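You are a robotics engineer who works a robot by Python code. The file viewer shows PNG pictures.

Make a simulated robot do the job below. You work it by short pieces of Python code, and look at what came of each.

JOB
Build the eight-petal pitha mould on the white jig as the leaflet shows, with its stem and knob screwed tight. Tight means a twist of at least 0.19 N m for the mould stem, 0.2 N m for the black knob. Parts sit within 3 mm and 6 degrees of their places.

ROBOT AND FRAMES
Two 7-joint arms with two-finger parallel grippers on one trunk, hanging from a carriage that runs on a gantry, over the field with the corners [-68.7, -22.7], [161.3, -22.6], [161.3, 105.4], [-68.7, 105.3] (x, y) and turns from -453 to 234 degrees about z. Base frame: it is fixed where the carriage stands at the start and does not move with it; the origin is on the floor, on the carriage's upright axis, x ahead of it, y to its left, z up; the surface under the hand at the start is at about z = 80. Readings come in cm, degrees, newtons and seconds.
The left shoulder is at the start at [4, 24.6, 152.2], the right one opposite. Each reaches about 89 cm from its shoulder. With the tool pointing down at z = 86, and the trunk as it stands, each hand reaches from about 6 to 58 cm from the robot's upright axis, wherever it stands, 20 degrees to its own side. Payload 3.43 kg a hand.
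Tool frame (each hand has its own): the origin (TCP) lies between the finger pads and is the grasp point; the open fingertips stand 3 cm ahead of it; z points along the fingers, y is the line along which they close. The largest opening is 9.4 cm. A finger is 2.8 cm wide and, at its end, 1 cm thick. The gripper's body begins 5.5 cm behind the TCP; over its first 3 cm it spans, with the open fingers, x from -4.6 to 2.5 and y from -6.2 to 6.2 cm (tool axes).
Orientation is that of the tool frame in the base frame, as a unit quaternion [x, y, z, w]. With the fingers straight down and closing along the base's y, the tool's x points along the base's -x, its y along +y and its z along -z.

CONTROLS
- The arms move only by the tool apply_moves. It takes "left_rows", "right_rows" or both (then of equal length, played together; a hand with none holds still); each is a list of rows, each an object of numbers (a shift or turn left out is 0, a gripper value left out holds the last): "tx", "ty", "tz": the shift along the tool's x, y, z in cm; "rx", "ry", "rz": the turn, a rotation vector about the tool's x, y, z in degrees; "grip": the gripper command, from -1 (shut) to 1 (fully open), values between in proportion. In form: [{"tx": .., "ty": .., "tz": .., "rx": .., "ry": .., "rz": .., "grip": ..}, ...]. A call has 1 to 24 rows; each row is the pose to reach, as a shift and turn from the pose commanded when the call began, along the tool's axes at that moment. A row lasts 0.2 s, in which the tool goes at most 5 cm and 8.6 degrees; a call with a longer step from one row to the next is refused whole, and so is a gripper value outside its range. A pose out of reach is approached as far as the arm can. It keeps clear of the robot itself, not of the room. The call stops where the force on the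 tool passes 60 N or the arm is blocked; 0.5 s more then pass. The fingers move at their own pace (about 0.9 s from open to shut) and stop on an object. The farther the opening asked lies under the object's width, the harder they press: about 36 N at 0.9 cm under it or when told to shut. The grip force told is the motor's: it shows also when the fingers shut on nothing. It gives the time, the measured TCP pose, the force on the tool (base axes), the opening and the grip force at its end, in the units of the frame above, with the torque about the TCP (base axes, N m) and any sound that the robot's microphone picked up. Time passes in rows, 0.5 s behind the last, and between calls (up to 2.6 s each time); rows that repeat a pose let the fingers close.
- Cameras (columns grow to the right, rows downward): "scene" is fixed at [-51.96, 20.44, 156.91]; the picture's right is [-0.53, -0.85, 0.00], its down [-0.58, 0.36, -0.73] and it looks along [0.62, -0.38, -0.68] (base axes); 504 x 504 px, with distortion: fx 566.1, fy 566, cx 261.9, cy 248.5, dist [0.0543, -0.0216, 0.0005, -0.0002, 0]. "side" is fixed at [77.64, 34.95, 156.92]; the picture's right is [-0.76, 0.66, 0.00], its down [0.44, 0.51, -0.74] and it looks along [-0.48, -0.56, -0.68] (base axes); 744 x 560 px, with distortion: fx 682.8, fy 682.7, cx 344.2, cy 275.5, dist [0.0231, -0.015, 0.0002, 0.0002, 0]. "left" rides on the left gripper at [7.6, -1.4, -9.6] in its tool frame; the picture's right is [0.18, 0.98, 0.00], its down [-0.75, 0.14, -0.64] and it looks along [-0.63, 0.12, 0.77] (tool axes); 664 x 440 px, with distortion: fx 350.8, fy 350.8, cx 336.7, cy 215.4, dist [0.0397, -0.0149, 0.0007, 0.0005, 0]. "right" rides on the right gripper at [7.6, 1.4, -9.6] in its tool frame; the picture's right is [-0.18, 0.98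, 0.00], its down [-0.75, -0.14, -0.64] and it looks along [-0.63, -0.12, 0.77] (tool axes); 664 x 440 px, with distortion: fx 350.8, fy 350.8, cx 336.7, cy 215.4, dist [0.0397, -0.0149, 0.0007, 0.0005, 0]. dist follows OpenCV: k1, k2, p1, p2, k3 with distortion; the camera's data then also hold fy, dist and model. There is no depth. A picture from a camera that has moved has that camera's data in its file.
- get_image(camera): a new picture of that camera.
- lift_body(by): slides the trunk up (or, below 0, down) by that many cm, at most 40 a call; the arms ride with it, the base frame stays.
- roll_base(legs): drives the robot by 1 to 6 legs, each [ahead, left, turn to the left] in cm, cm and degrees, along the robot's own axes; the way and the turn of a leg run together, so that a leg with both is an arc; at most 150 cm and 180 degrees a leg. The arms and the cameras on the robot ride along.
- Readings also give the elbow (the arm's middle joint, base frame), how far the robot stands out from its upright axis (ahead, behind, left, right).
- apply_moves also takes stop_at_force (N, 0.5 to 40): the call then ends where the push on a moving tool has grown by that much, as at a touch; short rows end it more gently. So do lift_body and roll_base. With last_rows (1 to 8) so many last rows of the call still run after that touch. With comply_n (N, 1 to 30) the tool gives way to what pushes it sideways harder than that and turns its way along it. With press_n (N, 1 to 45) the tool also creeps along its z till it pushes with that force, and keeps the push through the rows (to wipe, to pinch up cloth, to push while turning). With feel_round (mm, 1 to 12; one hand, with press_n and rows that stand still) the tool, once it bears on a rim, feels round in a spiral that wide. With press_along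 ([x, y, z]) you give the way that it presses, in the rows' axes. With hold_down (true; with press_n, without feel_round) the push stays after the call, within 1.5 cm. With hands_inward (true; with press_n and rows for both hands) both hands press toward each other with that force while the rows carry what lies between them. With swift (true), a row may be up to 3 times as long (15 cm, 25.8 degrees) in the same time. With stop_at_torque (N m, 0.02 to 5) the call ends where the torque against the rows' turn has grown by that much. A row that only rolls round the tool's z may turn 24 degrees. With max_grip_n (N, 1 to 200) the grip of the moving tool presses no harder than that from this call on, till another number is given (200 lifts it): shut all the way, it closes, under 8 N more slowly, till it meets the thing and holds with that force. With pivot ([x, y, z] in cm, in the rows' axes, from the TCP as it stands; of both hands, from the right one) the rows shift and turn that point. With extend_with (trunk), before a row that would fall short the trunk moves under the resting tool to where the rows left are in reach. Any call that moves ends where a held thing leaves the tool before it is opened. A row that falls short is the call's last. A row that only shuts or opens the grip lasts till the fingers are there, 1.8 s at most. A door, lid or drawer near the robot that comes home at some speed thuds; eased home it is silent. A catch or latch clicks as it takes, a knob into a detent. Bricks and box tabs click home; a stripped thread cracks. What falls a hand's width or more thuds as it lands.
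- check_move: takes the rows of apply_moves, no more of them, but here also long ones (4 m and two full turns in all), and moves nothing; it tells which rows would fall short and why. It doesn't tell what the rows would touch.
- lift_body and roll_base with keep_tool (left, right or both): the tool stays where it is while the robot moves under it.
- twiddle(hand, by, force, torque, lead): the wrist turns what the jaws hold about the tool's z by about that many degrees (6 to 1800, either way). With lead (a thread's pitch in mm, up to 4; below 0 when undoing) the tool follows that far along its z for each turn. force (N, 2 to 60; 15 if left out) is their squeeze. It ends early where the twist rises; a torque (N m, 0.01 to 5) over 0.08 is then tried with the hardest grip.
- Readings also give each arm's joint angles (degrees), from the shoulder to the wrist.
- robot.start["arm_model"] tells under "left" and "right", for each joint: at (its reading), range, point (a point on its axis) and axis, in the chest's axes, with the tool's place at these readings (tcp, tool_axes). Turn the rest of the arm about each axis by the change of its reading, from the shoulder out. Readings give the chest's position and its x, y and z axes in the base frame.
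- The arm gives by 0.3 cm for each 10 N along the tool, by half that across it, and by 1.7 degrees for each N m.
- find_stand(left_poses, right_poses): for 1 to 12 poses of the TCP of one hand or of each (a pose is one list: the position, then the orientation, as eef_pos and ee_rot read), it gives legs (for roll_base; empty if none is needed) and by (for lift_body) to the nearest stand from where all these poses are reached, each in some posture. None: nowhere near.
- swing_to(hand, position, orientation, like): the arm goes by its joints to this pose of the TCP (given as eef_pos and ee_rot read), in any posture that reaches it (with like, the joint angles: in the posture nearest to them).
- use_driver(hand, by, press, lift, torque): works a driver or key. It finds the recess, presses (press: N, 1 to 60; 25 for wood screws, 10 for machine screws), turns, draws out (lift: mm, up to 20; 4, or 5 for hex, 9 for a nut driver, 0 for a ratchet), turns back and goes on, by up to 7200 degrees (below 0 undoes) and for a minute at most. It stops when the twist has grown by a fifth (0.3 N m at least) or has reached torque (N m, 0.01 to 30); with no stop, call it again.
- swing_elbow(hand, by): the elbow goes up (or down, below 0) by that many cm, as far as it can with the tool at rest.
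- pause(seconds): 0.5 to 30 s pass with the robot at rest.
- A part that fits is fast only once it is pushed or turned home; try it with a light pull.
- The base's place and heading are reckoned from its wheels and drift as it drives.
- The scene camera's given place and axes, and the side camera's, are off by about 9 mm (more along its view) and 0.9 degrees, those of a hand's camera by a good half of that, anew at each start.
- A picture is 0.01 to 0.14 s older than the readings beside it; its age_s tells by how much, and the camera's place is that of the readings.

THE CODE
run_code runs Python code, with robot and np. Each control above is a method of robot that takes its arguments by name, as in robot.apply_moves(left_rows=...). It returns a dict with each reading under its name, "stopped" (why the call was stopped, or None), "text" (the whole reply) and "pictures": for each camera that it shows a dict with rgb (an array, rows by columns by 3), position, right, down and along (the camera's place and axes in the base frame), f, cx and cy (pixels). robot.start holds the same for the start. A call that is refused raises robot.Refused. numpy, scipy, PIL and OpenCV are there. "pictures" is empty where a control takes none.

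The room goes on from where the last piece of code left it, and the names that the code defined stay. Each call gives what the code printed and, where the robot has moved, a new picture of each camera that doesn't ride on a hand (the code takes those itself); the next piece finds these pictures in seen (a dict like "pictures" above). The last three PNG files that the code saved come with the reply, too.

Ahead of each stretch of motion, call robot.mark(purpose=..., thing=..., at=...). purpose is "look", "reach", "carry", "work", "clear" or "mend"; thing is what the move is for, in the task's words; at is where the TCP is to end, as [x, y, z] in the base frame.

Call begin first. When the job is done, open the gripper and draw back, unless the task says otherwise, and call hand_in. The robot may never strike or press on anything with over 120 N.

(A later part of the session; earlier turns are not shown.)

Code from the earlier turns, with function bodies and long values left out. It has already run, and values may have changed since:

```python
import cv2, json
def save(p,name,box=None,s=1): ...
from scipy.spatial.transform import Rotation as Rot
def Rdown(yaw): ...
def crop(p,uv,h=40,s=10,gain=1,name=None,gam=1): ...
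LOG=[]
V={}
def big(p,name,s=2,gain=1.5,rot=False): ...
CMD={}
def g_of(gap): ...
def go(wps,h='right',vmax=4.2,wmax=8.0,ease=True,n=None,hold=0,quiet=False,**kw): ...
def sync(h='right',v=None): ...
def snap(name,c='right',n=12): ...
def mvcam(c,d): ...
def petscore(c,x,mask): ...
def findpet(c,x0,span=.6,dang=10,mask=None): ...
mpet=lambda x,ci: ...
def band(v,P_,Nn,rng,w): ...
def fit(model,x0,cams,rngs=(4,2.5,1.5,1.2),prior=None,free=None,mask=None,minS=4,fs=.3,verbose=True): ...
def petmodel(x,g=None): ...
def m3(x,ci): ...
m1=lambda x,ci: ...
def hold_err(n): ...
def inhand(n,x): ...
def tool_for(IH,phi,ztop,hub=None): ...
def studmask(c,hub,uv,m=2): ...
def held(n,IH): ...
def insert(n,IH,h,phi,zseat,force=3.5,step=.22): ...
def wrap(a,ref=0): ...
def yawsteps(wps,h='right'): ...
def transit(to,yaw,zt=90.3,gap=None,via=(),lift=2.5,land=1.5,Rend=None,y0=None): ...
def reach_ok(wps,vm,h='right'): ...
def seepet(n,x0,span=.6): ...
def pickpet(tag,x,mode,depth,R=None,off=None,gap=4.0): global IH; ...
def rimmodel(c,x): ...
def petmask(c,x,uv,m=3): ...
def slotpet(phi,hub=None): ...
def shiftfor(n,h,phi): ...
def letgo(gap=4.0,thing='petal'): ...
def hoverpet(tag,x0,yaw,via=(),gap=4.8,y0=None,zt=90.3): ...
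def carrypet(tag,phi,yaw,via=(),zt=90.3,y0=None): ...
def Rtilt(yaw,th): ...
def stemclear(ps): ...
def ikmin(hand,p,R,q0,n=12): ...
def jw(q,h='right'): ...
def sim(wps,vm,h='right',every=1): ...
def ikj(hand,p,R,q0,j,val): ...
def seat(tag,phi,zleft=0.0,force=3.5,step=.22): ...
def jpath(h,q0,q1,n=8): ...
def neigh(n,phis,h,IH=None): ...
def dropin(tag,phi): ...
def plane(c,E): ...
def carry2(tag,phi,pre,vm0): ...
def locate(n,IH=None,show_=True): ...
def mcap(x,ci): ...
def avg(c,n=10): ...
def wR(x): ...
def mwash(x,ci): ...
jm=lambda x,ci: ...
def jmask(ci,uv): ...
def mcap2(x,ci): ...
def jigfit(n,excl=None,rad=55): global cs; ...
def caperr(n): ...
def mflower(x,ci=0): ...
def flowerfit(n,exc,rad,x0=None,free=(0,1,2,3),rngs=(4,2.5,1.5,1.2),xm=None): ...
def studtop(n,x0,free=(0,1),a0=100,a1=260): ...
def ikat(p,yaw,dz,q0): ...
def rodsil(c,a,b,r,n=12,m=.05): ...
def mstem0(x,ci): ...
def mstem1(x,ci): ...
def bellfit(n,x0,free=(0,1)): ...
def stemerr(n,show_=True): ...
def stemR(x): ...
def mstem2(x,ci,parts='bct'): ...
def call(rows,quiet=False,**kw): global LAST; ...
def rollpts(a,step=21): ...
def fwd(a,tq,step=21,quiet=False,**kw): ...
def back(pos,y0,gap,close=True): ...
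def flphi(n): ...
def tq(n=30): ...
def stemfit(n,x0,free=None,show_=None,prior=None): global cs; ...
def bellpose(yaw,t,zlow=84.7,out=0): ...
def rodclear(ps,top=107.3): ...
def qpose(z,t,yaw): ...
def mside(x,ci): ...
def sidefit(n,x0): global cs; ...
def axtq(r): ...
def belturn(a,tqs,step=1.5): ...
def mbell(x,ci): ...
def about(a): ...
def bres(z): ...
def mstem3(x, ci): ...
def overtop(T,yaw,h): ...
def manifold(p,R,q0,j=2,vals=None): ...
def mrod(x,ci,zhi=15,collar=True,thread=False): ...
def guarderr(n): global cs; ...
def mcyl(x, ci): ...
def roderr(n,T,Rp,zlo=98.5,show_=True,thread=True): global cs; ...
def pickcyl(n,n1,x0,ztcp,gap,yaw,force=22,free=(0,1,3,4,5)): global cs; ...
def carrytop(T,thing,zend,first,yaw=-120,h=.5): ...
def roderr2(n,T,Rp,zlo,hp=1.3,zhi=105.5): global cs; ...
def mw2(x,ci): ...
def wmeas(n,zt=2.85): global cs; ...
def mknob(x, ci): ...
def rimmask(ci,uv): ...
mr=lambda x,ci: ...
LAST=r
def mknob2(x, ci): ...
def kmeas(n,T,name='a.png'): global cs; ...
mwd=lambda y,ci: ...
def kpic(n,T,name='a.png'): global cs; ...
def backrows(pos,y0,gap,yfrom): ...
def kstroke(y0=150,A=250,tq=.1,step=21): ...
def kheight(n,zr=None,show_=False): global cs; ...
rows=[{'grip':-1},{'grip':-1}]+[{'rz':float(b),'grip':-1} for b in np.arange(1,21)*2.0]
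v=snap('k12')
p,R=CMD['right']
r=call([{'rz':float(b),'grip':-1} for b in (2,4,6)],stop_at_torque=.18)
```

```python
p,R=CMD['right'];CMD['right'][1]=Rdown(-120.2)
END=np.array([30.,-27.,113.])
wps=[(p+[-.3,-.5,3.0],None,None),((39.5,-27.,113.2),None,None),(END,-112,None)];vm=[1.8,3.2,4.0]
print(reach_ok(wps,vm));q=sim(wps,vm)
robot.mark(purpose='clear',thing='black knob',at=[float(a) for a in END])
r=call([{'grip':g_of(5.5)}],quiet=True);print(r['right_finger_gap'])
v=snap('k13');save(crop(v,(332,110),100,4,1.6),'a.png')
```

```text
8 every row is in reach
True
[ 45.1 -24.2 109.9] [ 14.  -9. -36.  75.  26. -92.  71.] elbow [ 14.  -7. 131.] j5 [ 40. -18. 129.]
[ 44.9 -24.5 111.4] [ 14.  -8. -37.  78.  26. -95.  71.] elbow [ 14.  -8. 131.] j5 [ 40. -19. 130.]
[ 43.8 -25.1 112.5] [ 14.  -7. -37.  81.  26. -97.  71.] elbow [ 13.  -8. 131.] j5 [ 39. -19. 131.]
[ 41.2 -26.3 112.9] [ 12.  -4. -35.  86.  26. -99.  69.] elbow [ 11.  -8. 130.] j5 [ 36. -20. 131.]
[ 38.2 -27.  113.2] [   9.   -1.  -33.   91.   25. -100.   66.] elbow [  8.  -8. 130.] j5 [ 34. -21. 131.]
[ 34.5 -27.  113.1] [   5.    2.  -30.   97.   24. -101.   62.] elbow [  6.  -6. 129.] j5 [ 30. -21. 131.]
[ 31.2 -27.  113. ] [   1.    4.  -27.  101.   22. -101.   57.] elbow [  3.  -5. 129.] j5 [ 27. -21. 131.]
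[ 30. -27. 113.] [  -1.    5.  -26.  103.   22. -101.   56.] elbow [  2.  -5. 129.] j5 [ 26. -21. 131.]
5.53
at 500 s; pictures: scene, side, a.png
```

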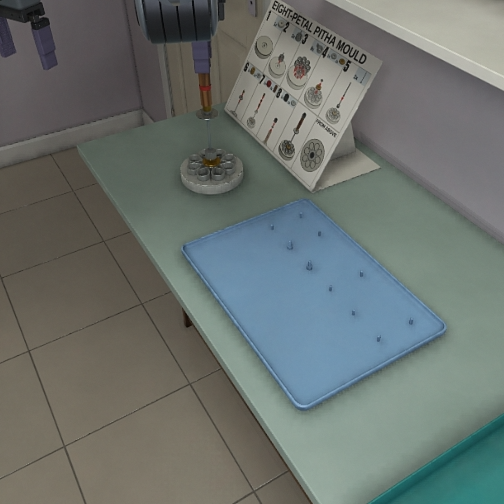

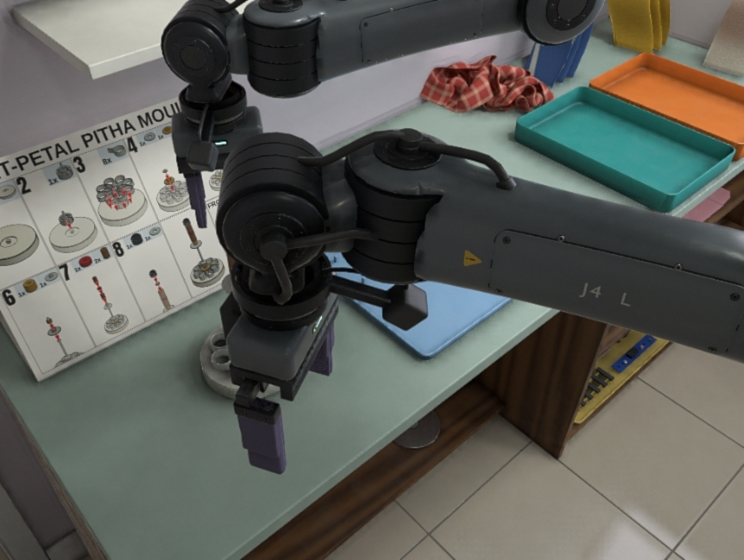

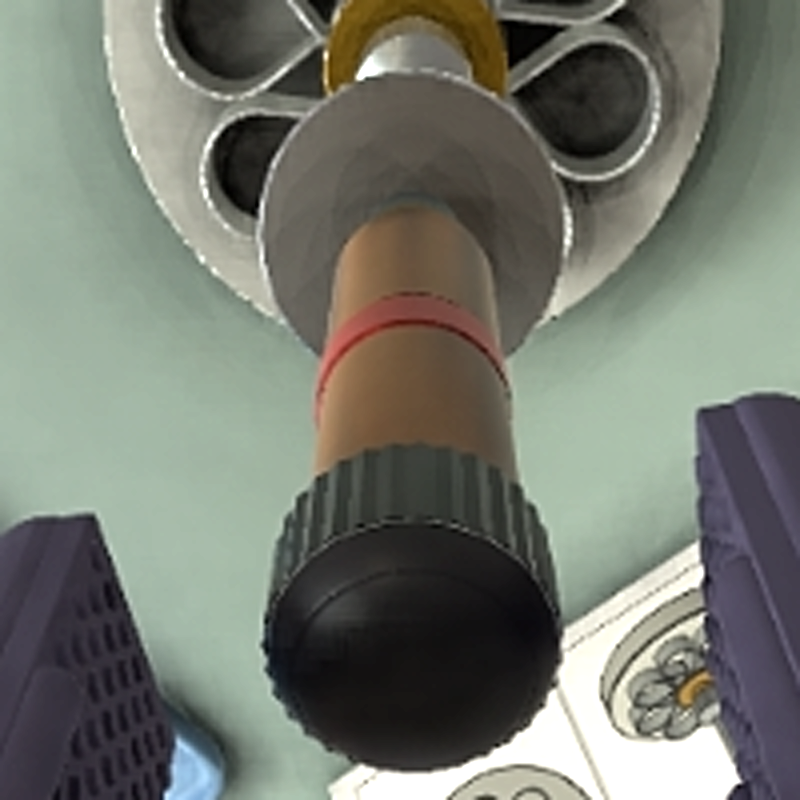

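```python
def avgim(c,n=12):
    a=[];
    for i in range(n):
        r=robot.get_image(camera=c);a.append(r['pictures'][c]['rgb'].astype(float))
    return np.mean(a,0).astype(np.uint8)
sc=avgim('scene');lf=avgim('left');sd=avgim('side')
A=cv2.resize(sc[45:205,165:265],None,fx=6,fy=6,interpolation=cv2.INTER_CUBIC)
B=cv2.resize(sd[85:385,0:270],None,fx=3.2,fy=3.2,interpolation=cv2.INTER_CUBIC)
save(np.clip(np.hstack([A,B[:960]])*1.35,0,255).astype(np.uint8),'a.png')
save(np.clip(cv2.resize(lf,None,fx=2,fy=2,interpolation=cv2.INTER_CUBIC)*1.4,0,255).astype(np.uint8),'b.png')
big(V['k13'],'c.png',2,1.4)
```

```text
at 500 s; pictures: a.png, b.png, c.png
```

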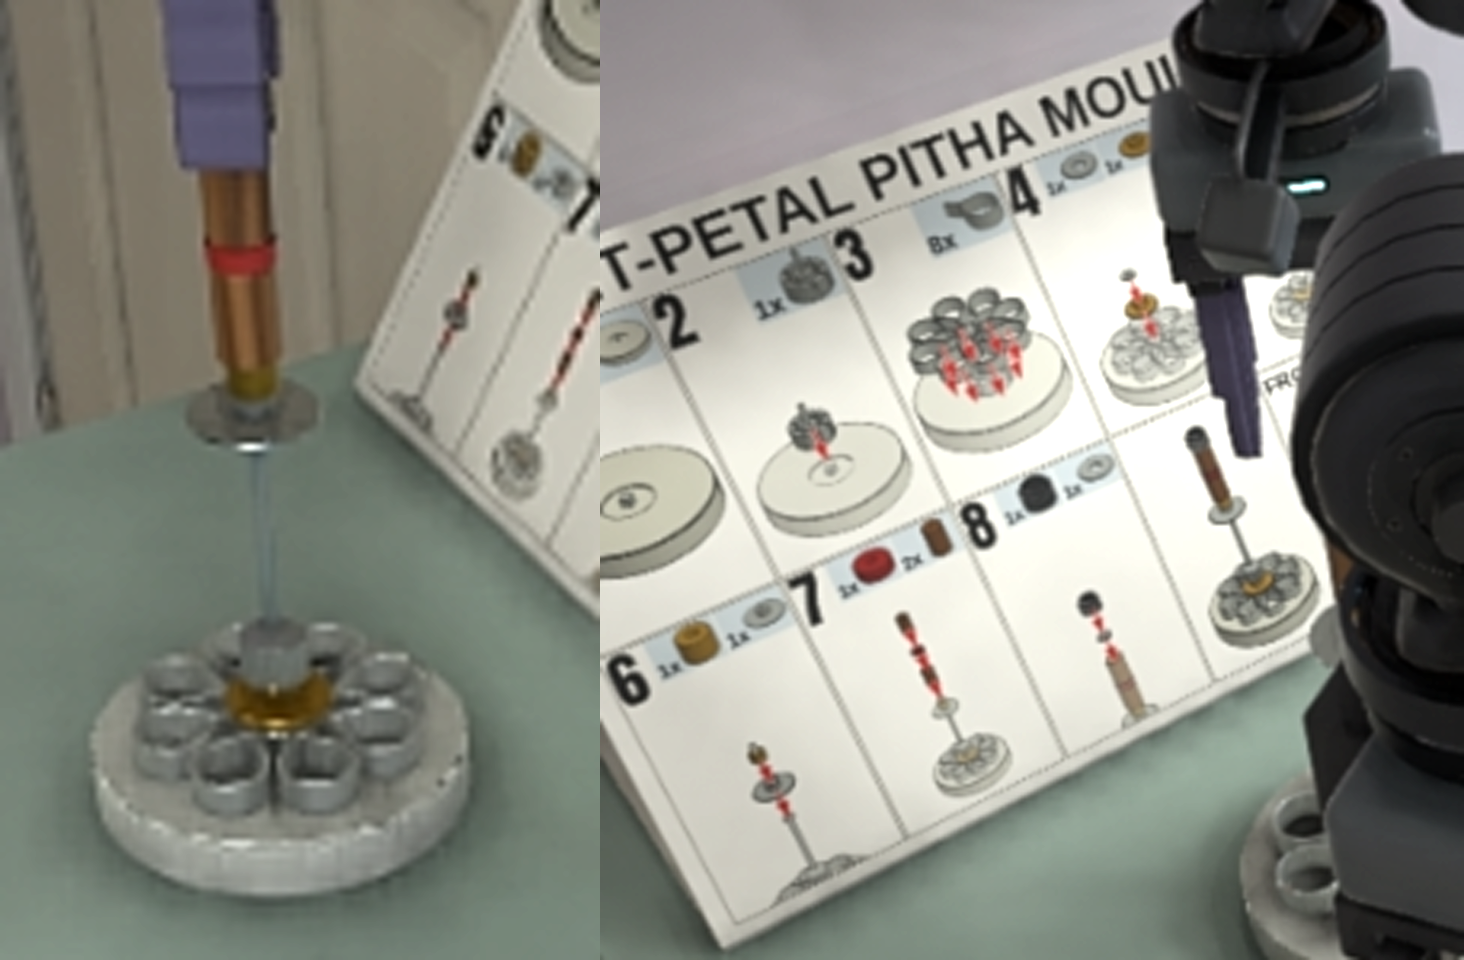

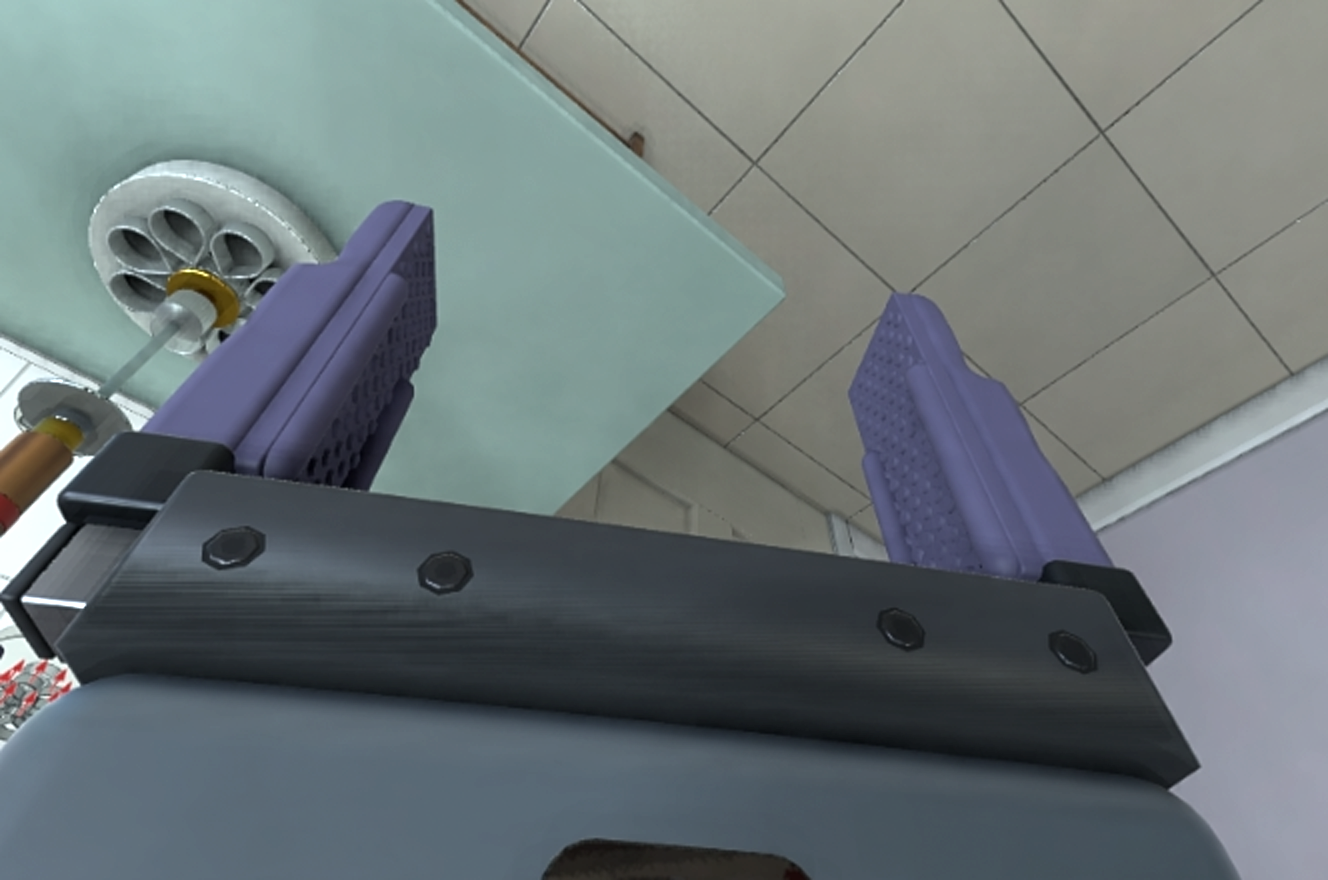

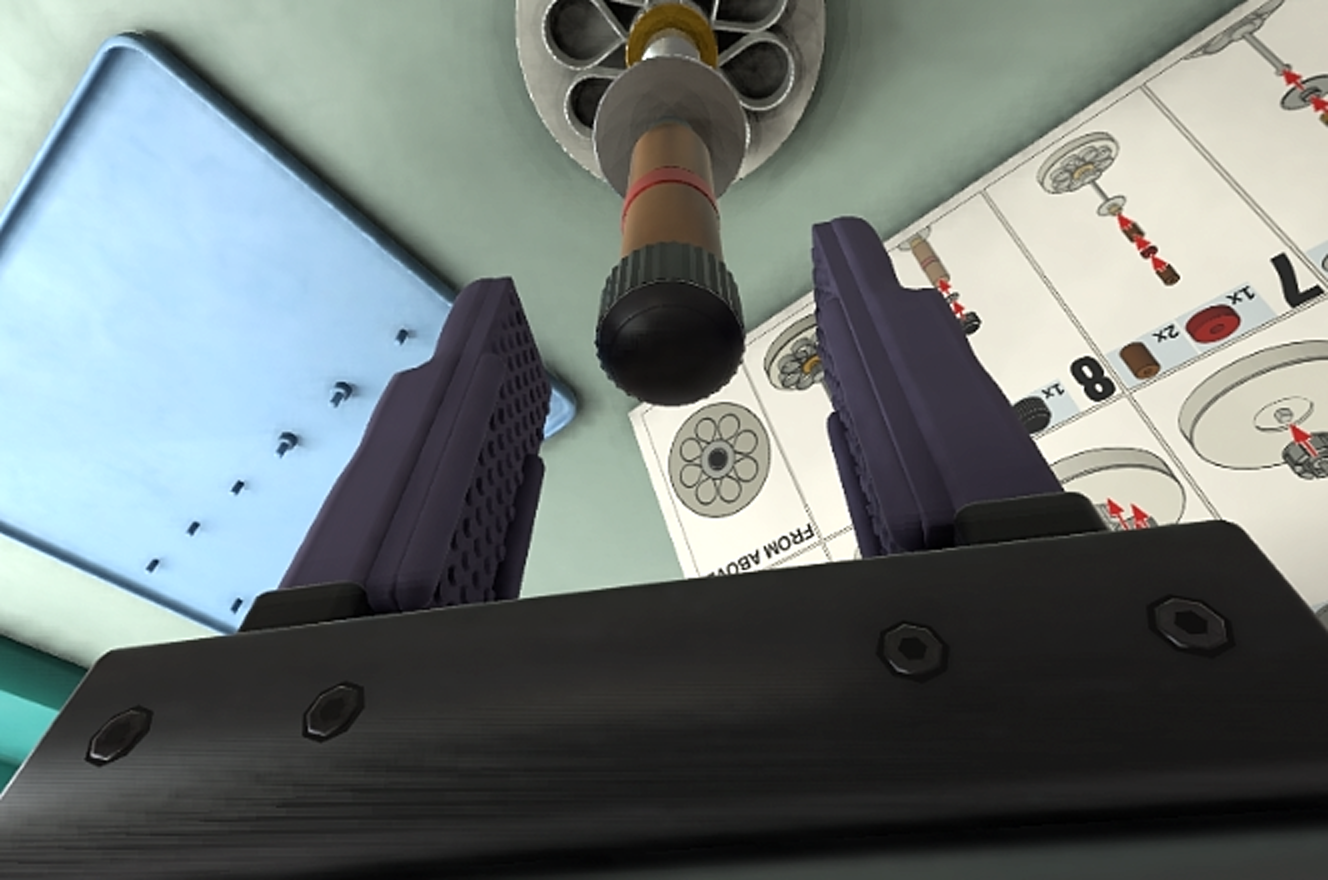

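```python
wps=[(CMD['right'][0]+[-.3,-.5,3.0],None,None),((39.5,-27.,113.2),None,9.4),(END,-112,None)]
if reach_ok(wps,vm):
    go(wps,vmax=vm);print(LAST['right_elbow'],LAST['text'].split('\n')[-2:])
sc=avgim('scene');v=snap('end')
save(np.clip(cv2.resize(sc[45:205,165:265],None,fx=6,fy=6,interpolation=cv2.INTER_CUBIC)*1.35,0,255).astype(np.uint8),'a.png');big(v,'b.png',2,1.4)
print([l for r in LOG for l in r['text'].split('\n') if any(w in l.lower() for w in ('sound','crack','thud','leant','heard','microphone'))])
```

```text
8 every row is in reach
t=502.0 stopped=None
 right pos=[29.85, -27.09, 112.98] yaw=-112.27 z=[ 0.002 -0.006 -1.   ] F=[0.5, -0.1, 0.7] T=[0.05, -0.02, 0.01] gap=9.4 gf=0.1 q=[-0.9, 5.3, -26.1, 103.2, 22.7, -100.6, 55.7] 
  ["right joints allow a turn about the tool's z of: [150.0, -80.0]", 'stops so far: 3, the hardest at 66 N']
  cmd [ 30. -27. 113.] err [-0.15 -0.09 -0.02] trunk [-77.8, 0.3]
[2.52, -4.52, 128.59] ['chest axes: [[0.4904, -0.8715, 0.0], [0.8715, 0.4904, 0.0], [0.0, 0.0, 1.0]]', 'stops so far: 3, the hardest at 66 N']
['the right forearm leant on something, up to 27 N']
at 502 s; pictures: scene, side, a.png, b.png
```

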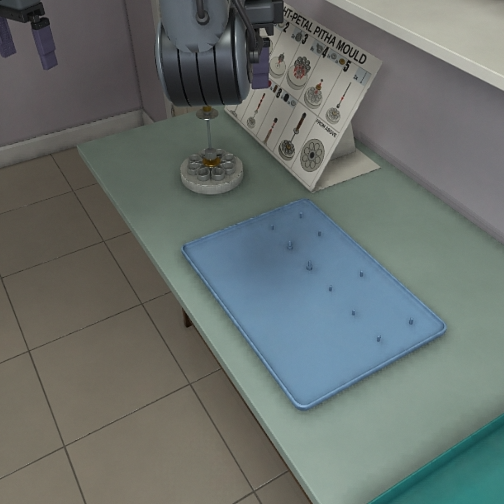

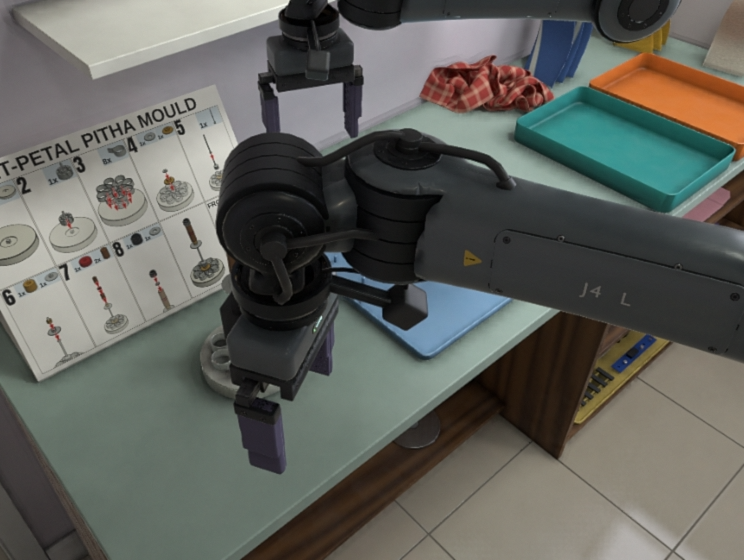

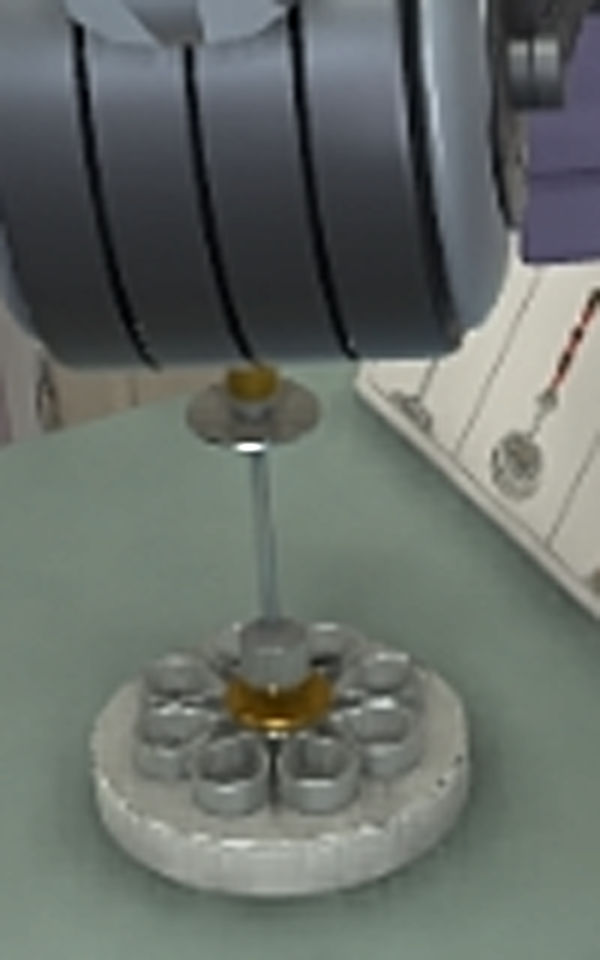

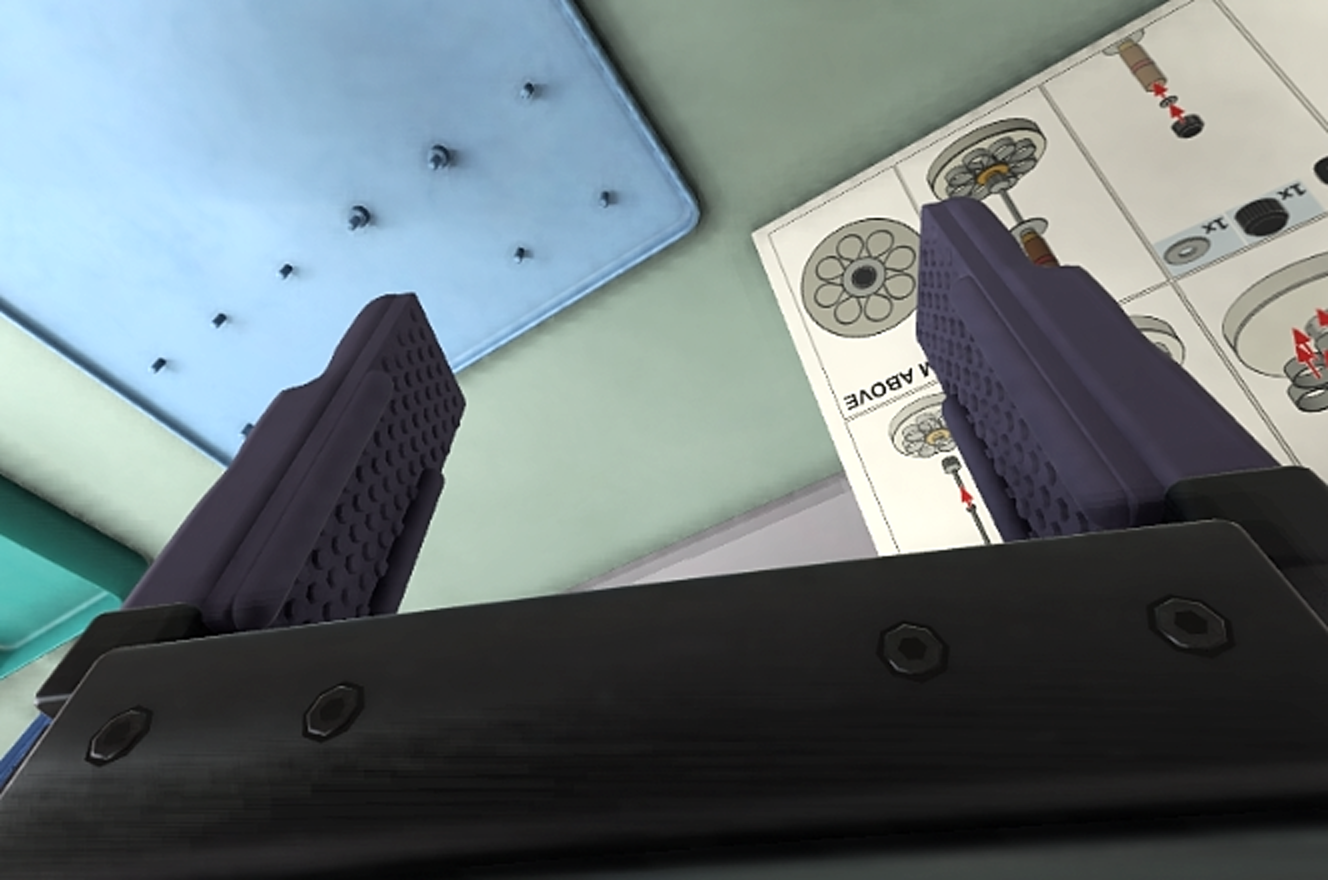

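Request:
hand_in()

```text
Handed in.
```

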